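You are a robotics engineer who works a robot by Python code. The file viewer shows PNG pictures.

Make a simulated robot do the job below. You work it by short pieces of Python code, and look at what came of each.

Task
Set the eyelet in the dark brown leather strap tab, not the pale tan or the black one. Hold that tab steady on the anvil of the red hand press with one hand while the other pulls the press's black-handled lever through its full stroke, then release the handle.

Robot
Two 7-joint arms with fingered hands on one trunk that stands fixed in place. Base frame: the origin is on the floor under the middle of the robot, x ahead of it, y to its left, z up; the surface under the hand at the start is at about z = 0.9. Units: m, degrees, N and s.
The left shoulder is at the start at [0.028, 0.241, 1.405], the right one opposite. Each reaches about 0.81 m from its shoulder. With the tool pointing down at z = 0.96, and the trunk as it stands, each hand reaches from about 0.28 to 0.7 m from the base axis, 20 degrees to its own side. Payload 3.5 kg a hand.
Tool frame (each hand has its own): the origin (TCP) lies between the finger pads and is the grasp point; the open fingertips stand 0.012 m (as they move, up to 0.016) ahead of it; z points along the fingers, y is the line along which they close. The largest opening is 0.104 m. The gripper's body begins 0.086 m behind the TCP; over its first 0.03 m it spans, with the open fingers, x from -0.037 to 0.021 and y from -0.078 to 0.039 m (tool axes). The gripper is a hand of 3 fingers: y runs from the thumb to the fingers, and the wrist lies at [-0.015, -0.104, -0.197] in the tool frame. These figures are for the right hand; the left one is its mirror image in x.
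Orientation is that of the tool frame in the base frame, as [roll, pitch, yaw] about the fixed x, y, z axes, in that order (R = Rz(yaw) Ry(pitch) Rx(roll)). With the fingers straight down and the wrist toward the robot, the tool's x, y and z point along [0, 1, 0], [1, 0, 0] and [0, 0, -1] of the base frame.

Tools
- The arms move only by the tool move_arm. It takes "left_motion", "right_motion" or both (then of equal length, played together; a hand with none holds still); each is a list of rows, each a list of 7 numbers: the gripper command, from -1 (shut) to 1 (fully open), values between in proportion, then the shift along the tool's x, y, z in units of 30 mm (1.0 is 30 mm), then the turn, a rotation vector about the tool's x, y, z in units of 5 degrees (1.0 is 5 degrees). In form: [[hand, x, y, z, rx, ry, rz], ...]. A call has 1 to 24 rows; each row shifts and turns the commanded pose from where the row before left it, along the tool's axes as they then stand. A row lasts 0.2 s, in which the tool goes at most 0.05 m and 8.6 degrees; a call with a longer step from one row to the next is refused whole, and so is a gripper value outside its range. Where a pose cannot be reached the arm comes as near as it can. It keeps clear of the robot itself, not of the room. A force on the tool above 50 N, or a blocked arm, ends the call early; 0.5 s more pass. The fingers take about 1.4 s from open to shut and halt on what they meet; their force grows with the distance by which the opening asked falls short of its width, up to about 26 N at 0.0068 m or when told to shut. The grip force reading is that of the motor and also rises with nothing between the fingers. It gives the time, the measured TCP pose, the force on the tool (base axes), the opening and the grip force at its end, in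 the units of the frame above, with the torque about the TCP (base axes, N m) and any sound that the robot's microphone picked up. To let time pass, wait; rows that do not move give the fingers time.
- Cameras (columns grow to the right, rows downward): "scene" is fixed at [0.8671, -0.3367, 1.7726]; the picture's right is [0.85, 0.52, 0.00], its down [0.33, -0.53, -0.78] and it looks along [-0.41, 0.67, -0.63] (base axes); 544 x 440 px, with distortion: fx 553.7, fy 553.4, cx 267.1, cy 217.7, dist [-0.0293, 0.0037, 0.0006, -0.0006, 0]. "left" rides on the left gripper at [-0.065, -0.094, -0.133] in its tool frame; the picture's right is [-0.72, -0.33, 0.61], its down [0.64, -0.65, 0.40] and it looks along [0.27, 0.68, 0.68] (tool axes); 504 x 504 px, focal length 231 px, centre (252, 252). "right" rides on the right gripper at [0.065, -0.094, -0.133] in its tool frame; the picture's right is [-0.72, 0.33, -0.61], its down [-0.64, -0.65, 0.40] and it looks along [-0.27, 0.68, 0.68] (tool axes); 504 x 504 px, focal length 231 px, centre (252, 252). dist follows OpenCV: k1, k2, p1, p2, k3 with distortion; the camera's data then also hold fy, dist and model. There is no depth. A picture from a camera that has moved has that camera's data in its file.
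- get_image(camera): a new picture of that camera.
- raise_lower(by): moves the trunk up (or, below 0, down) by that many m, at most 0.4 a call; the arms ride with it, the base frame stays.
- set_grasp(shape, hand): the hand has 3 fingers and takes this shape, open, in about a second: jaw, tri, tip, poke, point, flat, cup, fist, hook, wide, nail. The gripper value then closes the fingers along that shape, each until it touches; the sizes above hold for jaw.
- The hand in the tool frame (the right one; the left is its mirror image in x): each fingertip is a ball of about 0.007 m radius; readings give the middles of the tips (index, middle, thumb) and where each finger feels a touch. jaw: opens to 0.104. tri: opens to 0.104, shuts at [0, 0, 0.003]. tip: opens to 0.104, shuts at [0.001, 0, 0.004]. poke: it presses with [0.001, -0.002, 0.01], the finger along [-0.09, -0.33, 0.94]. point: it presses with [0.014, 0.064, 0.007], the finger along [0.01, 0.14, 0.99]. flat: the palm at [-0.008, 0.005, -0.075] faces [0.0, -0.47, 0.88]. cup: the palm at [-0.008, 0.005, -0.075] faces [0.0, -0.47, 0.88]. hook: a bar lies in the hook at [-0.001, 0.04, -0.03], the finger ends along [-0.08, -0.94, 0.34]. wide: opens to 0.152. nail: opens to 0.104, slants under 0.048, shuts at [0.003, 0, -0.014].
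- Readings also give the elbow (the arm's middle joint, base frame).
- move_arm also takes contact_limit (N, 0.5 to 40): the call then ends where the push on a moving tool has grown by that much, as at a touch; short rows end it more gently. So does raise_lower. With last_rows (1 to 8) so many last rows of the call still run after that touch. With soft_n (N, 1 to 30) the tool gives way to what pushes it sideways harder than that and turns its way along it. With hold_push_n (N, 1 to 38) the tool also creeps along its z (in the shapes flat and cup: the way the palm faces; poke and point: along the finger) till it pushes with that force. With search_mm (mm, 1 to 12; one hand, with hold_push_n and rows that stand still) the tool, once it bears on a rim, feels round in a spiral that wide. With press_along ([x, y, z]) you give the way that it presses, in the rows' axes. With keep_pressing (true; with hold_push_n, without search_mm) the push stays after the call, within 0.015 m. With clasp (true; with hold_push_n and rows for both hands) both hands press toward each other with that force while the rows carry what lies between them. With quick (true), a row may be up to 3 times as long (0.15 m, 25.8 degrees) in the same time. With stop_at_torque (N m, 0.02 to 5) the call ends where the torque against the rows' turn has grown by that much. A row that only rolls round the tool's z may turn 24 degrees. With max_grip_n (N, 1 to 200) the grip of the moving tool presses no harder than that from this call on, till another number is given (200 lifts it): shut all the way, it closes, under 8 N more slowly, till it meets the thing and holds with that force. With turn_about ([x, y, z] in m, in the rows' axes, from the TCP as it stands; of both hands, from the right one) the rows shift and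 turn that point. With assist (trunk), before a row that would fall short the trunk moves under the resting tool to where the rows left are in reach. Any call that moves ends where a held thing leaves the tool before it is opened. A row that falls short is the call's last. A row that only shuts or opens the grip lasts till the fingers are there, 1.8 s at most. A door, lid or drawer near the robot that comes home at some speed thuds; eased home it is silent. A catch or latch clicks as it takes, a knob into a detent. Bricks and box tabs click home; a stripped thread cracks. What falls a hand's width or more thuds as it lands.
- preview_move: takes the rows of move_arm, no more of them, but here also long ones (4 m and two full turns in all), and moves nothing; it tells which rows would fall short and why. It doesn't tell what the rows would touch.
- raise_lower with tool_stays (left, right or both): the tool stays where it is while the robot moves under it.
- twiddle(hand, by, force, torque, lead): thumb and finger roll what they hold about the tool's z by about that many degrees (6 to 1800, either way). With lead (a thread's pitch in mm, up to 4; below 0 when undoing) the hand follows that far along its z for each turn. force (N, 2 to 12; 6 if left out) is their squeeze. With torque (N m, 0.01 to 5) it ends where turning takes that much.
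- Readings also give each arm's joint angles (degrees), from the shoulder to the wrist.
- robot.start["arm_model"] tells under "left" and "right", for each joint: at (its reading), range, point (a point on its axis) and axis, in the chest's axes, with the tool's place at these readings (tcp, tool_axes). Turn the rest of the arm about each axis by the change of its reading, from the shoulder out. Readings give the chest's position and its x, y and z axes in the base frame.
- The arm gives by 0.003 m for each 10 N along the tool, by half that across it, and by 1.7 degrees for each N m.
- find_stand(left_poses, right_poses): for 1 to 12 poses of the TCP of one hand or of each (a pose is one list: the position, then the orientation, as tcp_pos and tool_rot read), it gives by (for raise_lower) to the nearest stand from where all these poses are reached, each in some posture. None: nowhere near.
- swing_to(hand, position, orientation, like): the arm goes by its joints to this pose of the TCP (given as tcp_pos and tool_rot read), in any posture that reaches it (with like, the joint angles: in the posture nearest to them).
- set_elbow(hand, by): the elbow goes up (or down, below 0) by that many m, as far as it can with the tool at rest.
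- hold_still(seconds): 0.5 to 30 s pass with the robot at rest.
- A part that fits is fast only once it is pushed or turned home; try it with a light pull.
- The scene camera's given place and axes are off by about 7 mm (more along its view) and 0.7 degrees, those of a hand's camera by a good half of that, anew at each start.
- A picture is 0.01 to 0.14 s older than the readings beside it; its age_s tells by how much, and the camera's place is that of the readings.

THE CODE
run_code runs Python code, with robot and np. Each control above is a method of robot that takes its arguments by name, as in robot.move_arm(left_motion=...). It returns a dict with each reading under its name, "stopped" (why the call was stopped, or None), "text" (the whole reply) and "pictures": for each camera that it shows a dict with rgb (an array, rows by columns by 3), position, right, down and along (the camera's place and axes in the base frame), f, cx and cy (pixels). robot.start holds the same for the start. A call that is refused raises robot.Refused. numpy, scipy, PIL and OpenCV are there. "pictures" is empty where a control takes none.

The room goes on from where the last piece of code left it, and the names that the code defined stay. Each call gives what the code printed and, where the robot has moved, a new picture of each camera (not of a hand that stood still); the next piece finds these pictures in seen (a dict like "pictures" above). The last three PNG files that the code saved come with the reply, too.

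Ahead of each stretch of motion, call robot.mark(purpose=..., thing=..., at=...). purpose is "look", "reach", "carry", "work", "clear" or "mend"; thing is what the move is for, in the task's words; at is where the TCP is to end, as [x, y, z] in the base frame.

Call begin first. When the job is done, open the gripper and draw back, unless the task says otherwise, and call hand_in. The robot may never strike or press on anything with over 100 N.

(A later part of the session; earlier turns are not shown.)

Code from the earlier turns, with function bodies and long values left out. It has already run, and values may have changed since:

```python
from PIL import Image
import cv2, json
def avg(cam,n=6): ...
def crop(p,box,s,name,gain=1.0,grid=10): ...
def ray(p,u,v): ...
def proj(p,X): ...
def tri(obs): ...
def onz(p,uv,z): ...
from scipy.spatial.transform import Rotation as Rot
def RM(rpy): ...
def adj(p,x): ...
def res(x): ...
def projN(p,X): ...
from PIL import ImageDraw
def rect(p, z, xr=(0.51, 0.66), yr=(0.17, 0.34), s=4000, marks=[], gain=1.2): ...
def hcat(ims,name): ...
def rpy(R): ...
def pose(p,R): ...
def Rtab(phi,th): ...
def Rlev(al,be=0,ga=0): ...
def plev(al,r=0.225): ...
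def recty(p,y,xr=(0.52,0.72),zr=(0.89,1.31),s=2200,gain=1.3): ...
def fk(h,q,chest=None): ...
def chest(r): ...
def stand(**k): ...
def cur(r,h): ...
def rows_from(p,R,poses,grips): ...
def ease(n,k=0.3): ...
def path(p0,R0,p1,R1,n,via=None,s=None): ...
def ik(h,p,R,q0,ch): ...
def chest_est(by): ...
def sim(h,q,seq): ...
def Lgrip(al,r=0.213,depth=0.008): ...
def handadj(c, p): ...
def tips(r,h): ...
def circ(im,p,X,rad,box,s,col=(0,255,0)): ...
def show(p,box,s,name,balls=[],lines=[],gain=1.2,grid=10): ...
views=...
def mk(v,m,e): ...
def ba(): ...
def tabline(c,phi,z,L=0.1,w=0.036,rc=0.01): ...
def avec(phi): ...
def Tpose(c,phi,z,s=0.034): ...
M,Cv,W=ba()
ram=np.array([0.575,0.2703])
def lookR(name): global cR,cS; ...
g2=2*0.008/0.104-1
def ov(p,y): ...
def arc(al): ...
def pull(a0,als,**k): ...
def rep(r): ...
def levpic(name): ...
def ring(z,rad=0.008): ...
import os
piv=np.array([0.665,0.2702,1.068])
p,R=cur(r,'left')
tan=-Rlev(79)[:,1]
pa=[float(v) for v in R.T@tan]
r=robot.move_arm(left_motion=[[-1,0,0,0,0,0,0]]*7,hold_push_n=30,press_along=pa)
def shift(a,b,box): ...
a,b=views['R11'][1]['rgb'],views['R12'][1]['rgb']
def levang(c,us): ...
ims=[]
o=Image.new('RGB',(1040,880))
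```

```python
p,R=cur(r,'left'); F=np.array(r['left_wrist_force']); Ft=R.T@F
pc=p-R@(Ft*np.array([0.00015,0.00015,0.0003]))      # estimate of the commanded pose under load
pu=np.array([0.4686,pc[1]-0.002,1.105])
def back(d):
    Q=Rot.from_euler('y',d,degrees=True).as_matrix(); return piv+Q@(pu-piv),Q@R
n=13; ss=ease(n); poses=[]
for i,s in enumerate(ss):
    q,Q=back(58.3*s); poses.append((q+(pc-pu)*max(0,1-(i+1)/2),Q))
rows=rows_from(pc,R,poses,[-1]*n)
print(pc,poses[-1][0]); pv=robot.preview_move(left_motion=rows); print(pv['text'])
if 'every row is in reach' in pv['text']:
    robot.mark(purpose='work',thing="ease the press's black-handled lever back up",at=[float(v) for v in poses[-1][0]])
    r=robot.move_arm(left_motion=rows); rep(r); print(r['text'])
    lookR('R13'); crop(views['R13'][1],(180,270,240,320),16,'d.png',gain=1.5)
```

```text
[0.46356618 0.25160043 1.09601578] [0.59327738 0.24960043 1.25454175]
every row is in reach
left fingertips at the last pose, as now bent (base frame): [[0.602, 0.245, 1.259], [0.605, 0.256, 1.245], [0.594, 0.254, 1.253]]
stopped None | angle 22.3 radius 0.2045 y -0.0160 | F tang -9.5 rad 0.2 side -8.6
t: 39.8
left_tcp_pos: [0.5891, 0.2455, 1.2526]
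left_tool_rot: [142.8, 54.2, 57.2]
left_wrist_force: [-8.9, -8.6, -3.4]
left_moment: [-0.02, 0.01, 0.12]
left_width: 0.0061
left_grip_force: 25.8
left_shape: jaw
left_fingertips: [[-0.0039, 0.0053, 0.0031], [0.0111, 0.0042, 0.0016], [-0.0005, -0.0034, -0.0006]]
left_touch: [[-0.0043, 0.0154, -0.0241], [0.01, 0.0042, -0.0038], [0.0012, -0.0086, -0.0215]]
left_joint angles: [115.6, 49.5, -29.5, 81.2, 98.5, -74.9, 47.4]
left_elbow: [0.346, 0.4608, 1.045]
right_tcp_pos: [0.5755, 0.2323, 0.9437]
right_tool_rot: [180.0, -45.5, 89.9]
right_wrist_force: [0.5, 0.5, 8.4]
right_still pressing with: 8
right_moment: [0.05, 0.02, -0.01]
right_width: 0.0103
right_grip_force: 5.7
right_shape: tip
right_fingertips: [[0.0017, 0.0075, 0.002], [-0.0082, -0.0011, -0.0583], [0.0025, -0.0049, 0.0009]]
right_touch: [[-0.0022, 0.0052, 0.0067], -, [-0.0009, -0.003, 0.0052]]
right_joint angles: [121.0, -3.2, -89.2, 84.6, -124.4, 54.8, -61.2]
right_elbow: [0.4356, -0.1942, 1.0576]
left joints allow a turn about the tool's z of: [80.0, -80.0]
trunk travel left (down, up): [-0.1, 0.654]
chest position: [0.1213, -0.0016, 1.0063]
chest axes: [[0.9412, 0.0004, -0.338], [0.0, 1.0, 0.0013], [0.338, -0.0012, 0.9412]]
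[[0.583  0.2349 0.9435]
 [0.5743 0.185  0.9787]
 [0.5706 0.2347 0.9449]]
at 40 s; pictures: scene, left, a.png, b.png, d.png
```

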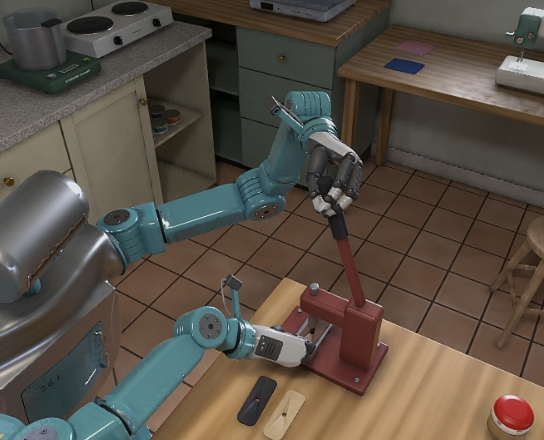

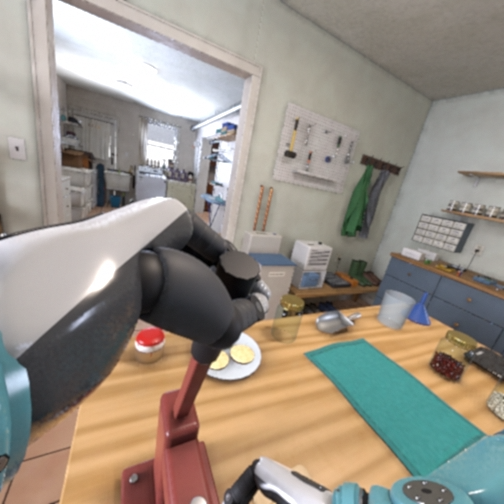

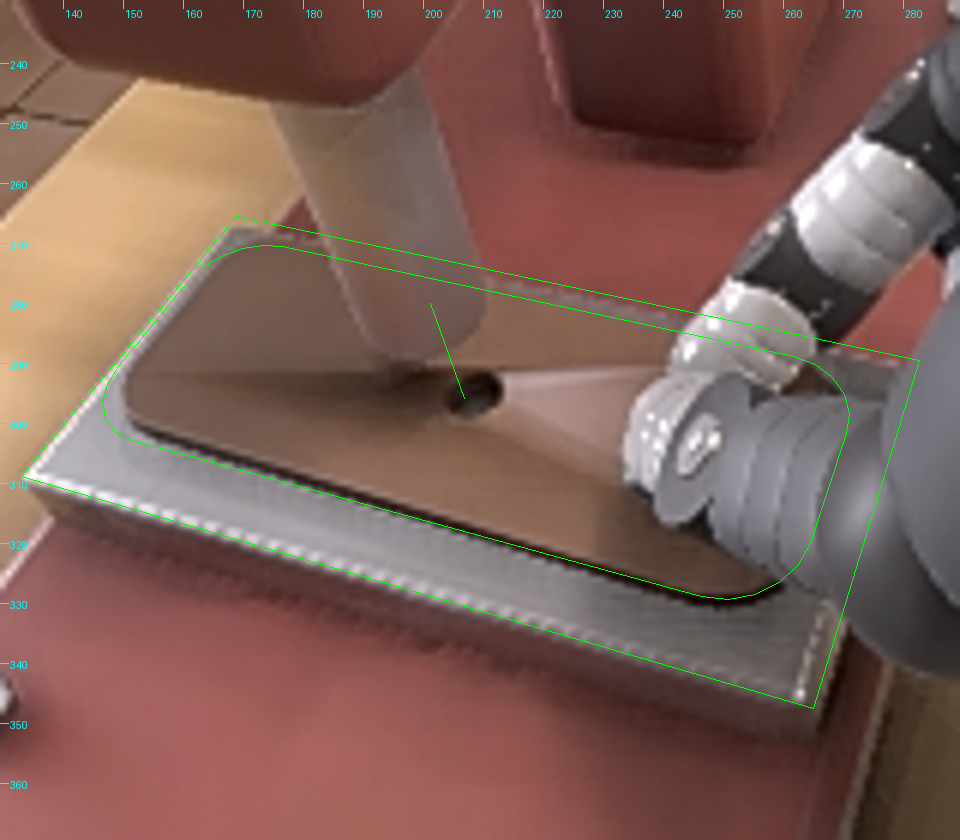

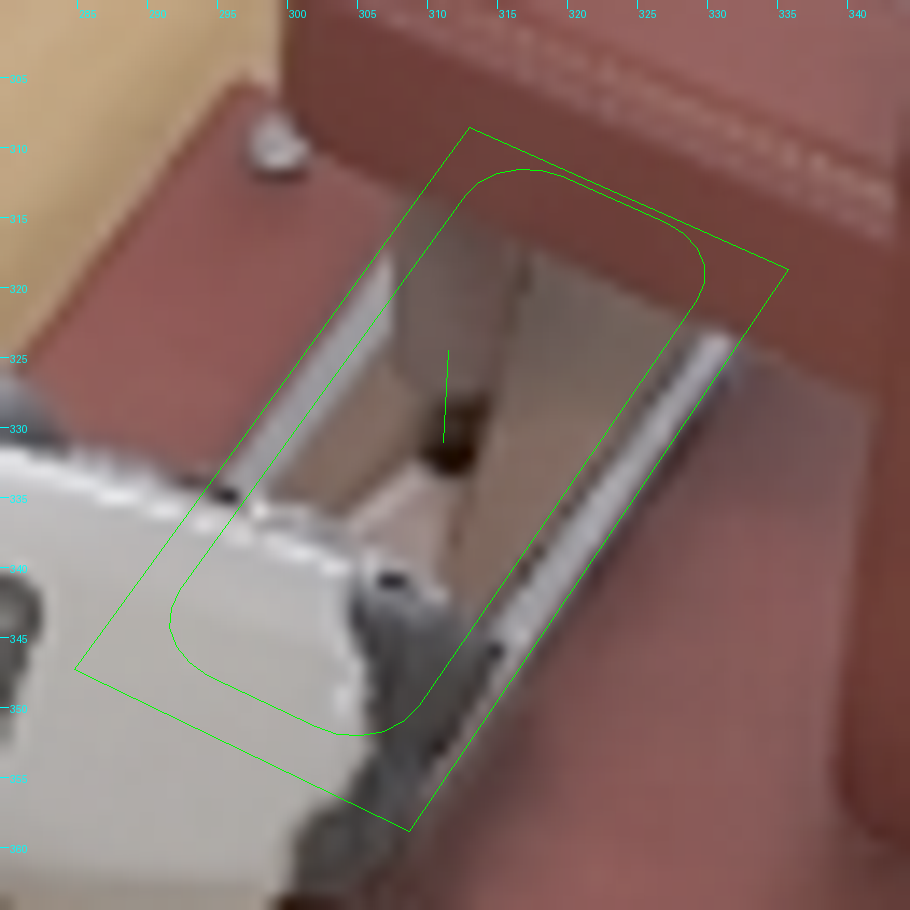

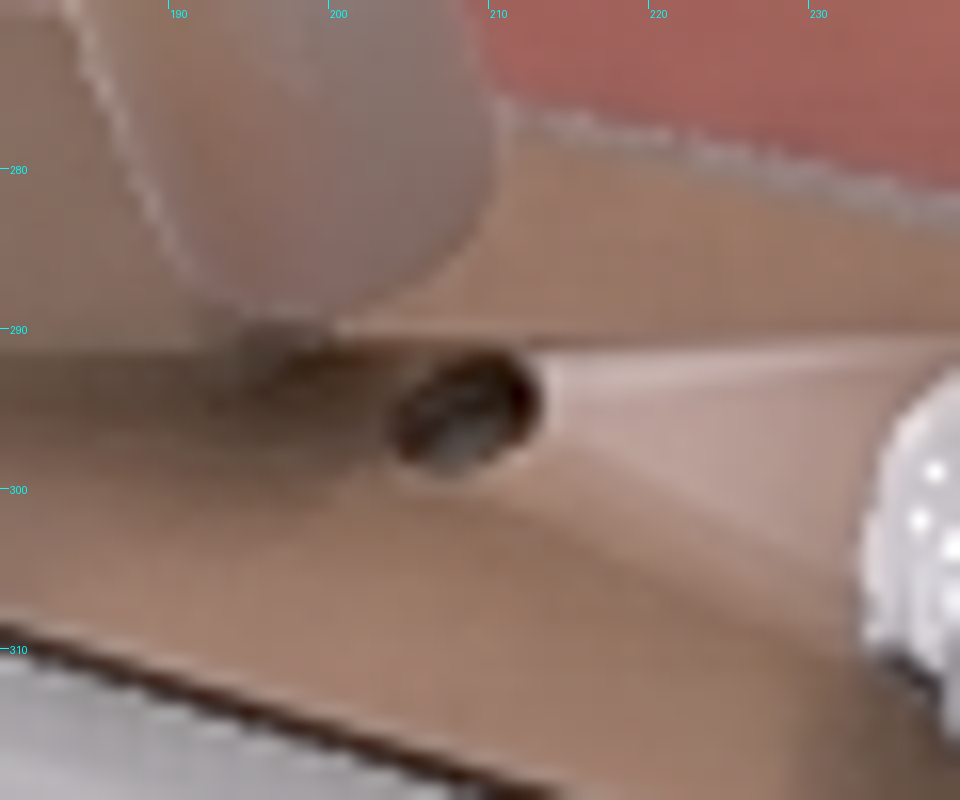

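```python
pl,Rl=cur(r,'left'); pr,Rr=cur(r,'right')
Lend=np.array([0.535,0.375,1.295]); Rend=np.array([0.54,0.125,1.035])
robot.mark(purpose='clear',thing="release the press's black-handled lever",at=[float(v) for v in Lend])
r=robot.move_arm(left_motion=[[0.2,0,0,0,0,0,0]]); print(r['stopped'],r['left_width'],r['left_wrist_force'],r.get('left_touch'),r['right_wrist_force'])
if r['stopped'] is None and not r.get('left_touch'):
    pl,Rl=cur(r,'left'); n=9
    Lrows=rows_from(pl,Rl,path(pl,Rl,Lend,Rl,n,via=pl-0.085*Rl[:,2]),np.linspace(0.3,1,n))
    up=pr+[0,0,0.016]
    Rposes=[(pr+[0,0,0.007],Rr),(up,Rr)]+path(up,Rr,Rend,Rr,n-2,via=up+[0,-0.04,0.035],s=np.array([.08,.22,.42,.62,.8,.93,1]))
    Rrows=rows_from(pr,Rr,Rposes,[g2,g2]+list(np.linspace(-0.6,1,n-2)))
    pv=robot.preview_move(left_motion=Lrows,right_motion=Rrows); print(pv['text'])
    if 'every row is in reach' in pv['text']:
        robot.mark(purpose='clear',thing='let go of the dark brown leather strap tab and draw both hands back',at=[float(v) for v in Rend])
        r=robot.move_arm(left_motion=Lrows,right_motion=Rrows); print(r['text'])
        lookR('R14')
        crop(views['R14'][1],(130,120,300,330),5,'a.png',gain=1.3)
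        hcat([rect(cS,0.9336,marks=[ram]),rect(cR,0.9336,marks=[ram]),rect(cS,0.904,xr=(0.51,0.66),yr=(0.04,0.18),marks=[W['blackhole'],W['tanhole']])],'d.png')
```

```text
None 0.0613 [0.0, 0.2, 0.3] None [-0.9, -1.3, 8.1]
every row is in reach
left fingertips at the last pose, as now bent (base frame): [[0.574, 0.374, 1.311], [0.579, 0.383, 1.298], [0.503, 0.379, 1.28]]
right fingertips at the last pose, as now bent (base frame): [[0.548, 0.13, 1.03], [0.539, 0.08, 1.066], [0.536, 0.13, 1.032]]
t: 46.1
left_tcp_pos: [0.5401, 0.3815, 1.2963]
left_tool_rot: [143.1, 54.5, 58.2]
left_wrist_force: [0.0, 0.2, 0.1]
left_moment: [-0.03, 0.0, 0.0]
left_width: 0.0973
left_grip_force: 0.0
left_shape: jaw
left_fingertips: [[-0.0061, 0.0574, 0.0035], [0.0117, 0.0585, 0.0043], [0.0009, -0.0593, 0.0003]]
left_joint angles: [130.9, 52.9, -26.3, 55.8, 100.8, -94.7, 32.7]
left_elbow: [0.3112, 0.4735, 1.0941]
right_tcp_pos: [0.5425, 0.1269, 1.0301]
right_tool_rot: [-179.7, -45.2, 89.9]
right_wrist_force: [-0.1, -0.3, 0.1]
right_moment: [-0.01, -0.02, 0.01]
right_width: 0.0992
right_grip_force: 0.1
right_shape: tip
right_fingertips: [[0.0007, 0.0589, 0.002], [-0.0086, -0.0046, -0.0471], [0.0002, -0.0582, 0.0026]]
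right_joint angles: [129.5, 16.2, -80.5, 104.6, -111.5, 63.2, -64.8]
right_elbow: [0.4193, -0.2949, 1.1027]
left joints allow a turn about the tool's z of: [50.0, -50.0]
right joints allow a turn about the tool's z of: [120.0, -50.0]
trunk travel left (down, up): [-0.1, 0.654]
chest position: [0.1224, -0.0004, 1.0059]
chest axes: [[0.9407, 0.0, -0.3392], [0.0, 1.0, 0.0], [0.3392, 0.0, 0.9407]]
[[0.6014 0.1289 1.029 ]
 [0.5381 0.0874 1.0572]
 [0.4843 0.1288 1.0286]]
at 50 s; pictures: scene, right, left, b.png, a.png, d.png
```

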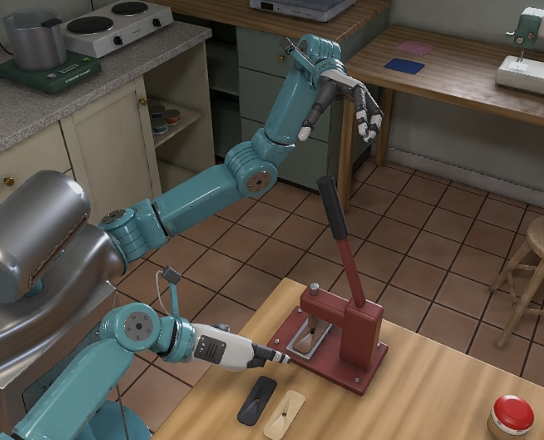

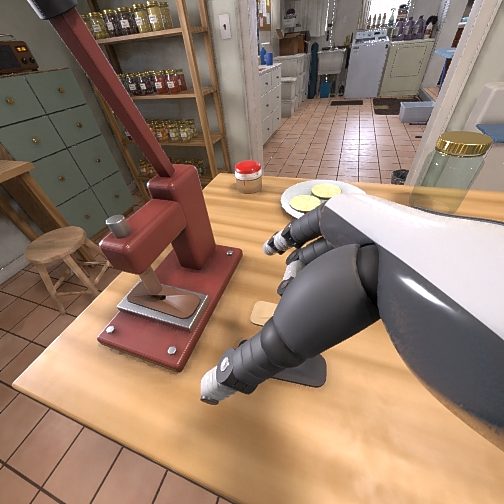

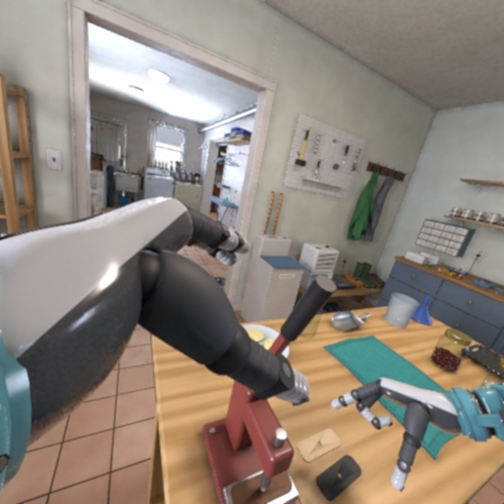

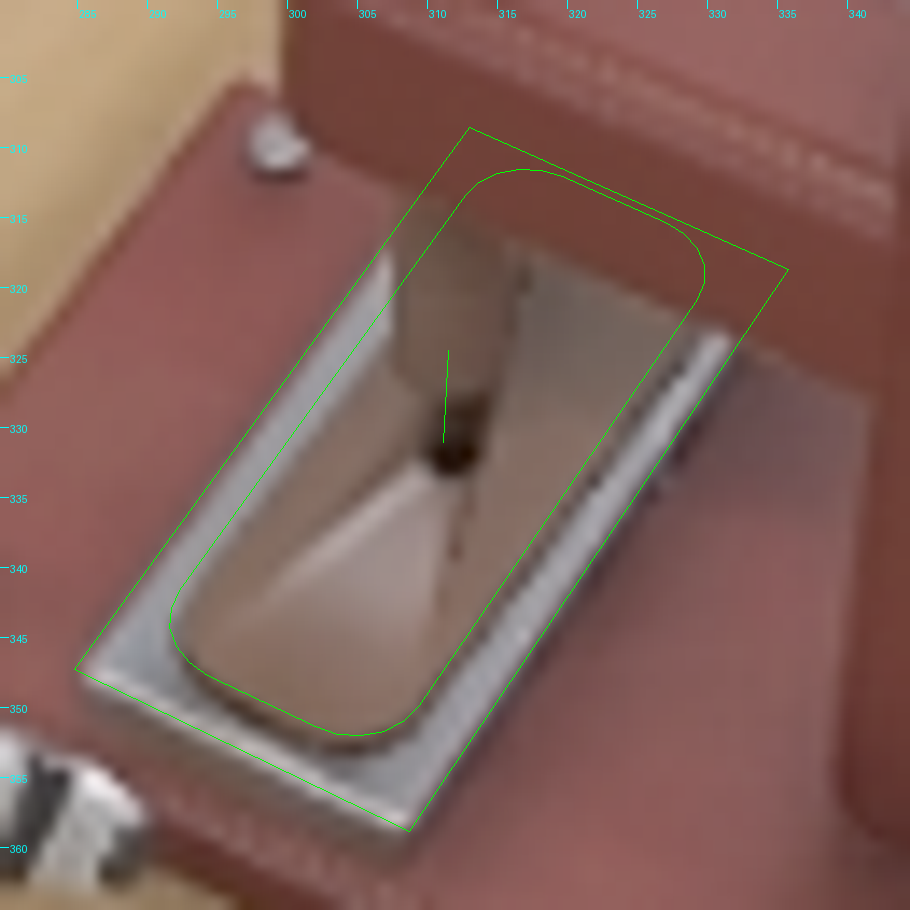

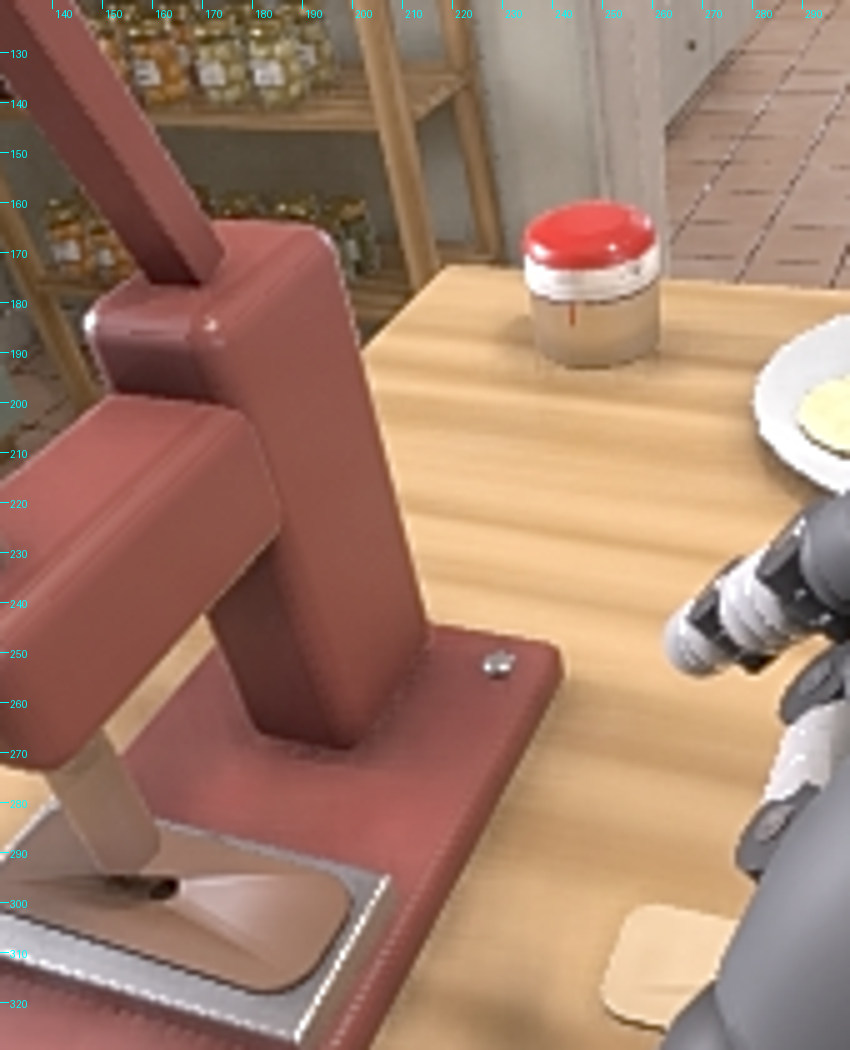

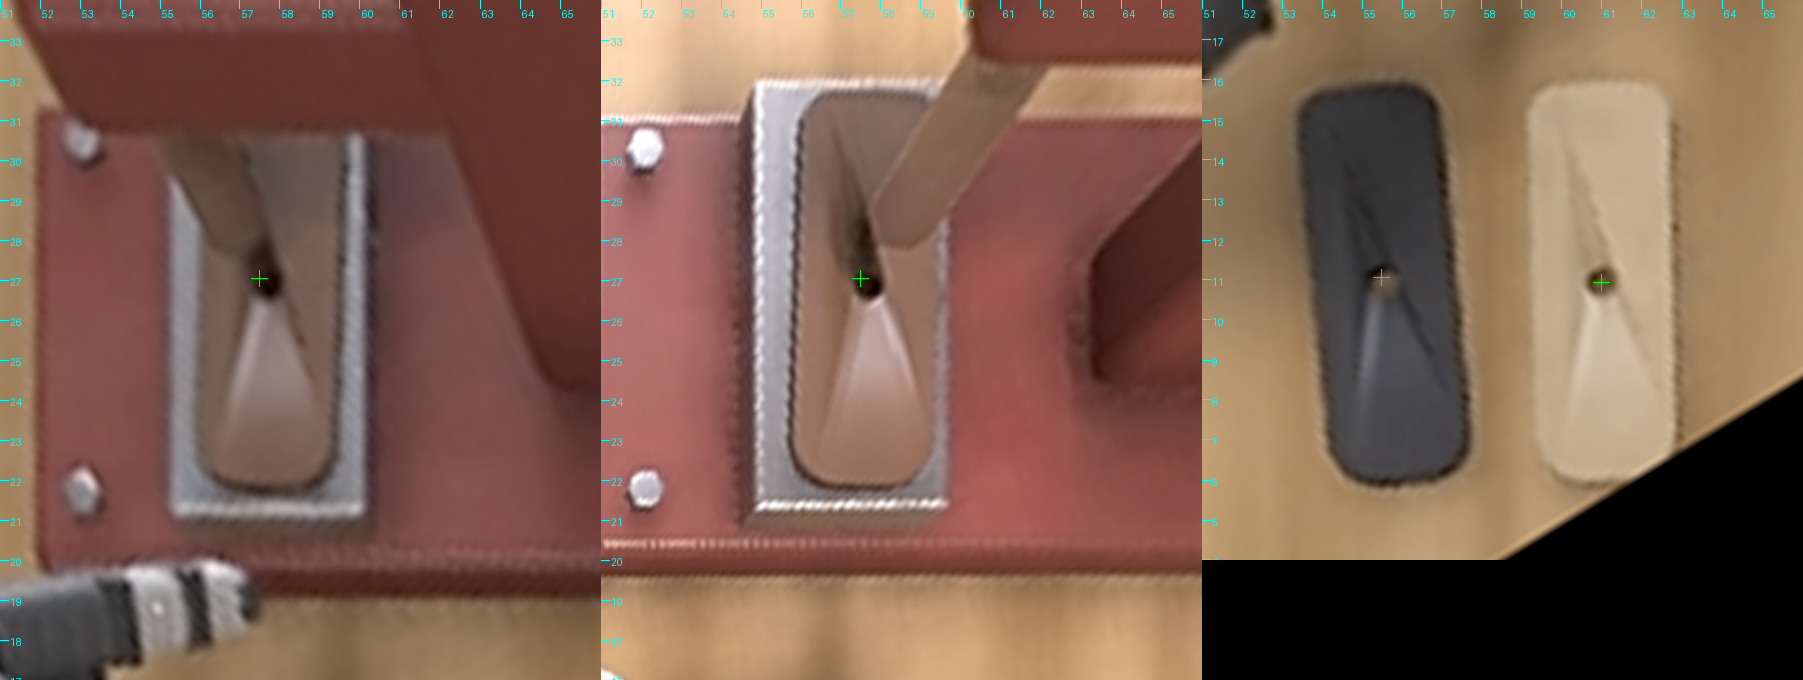

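Request:
hand_in()

```text
Handed in.
```

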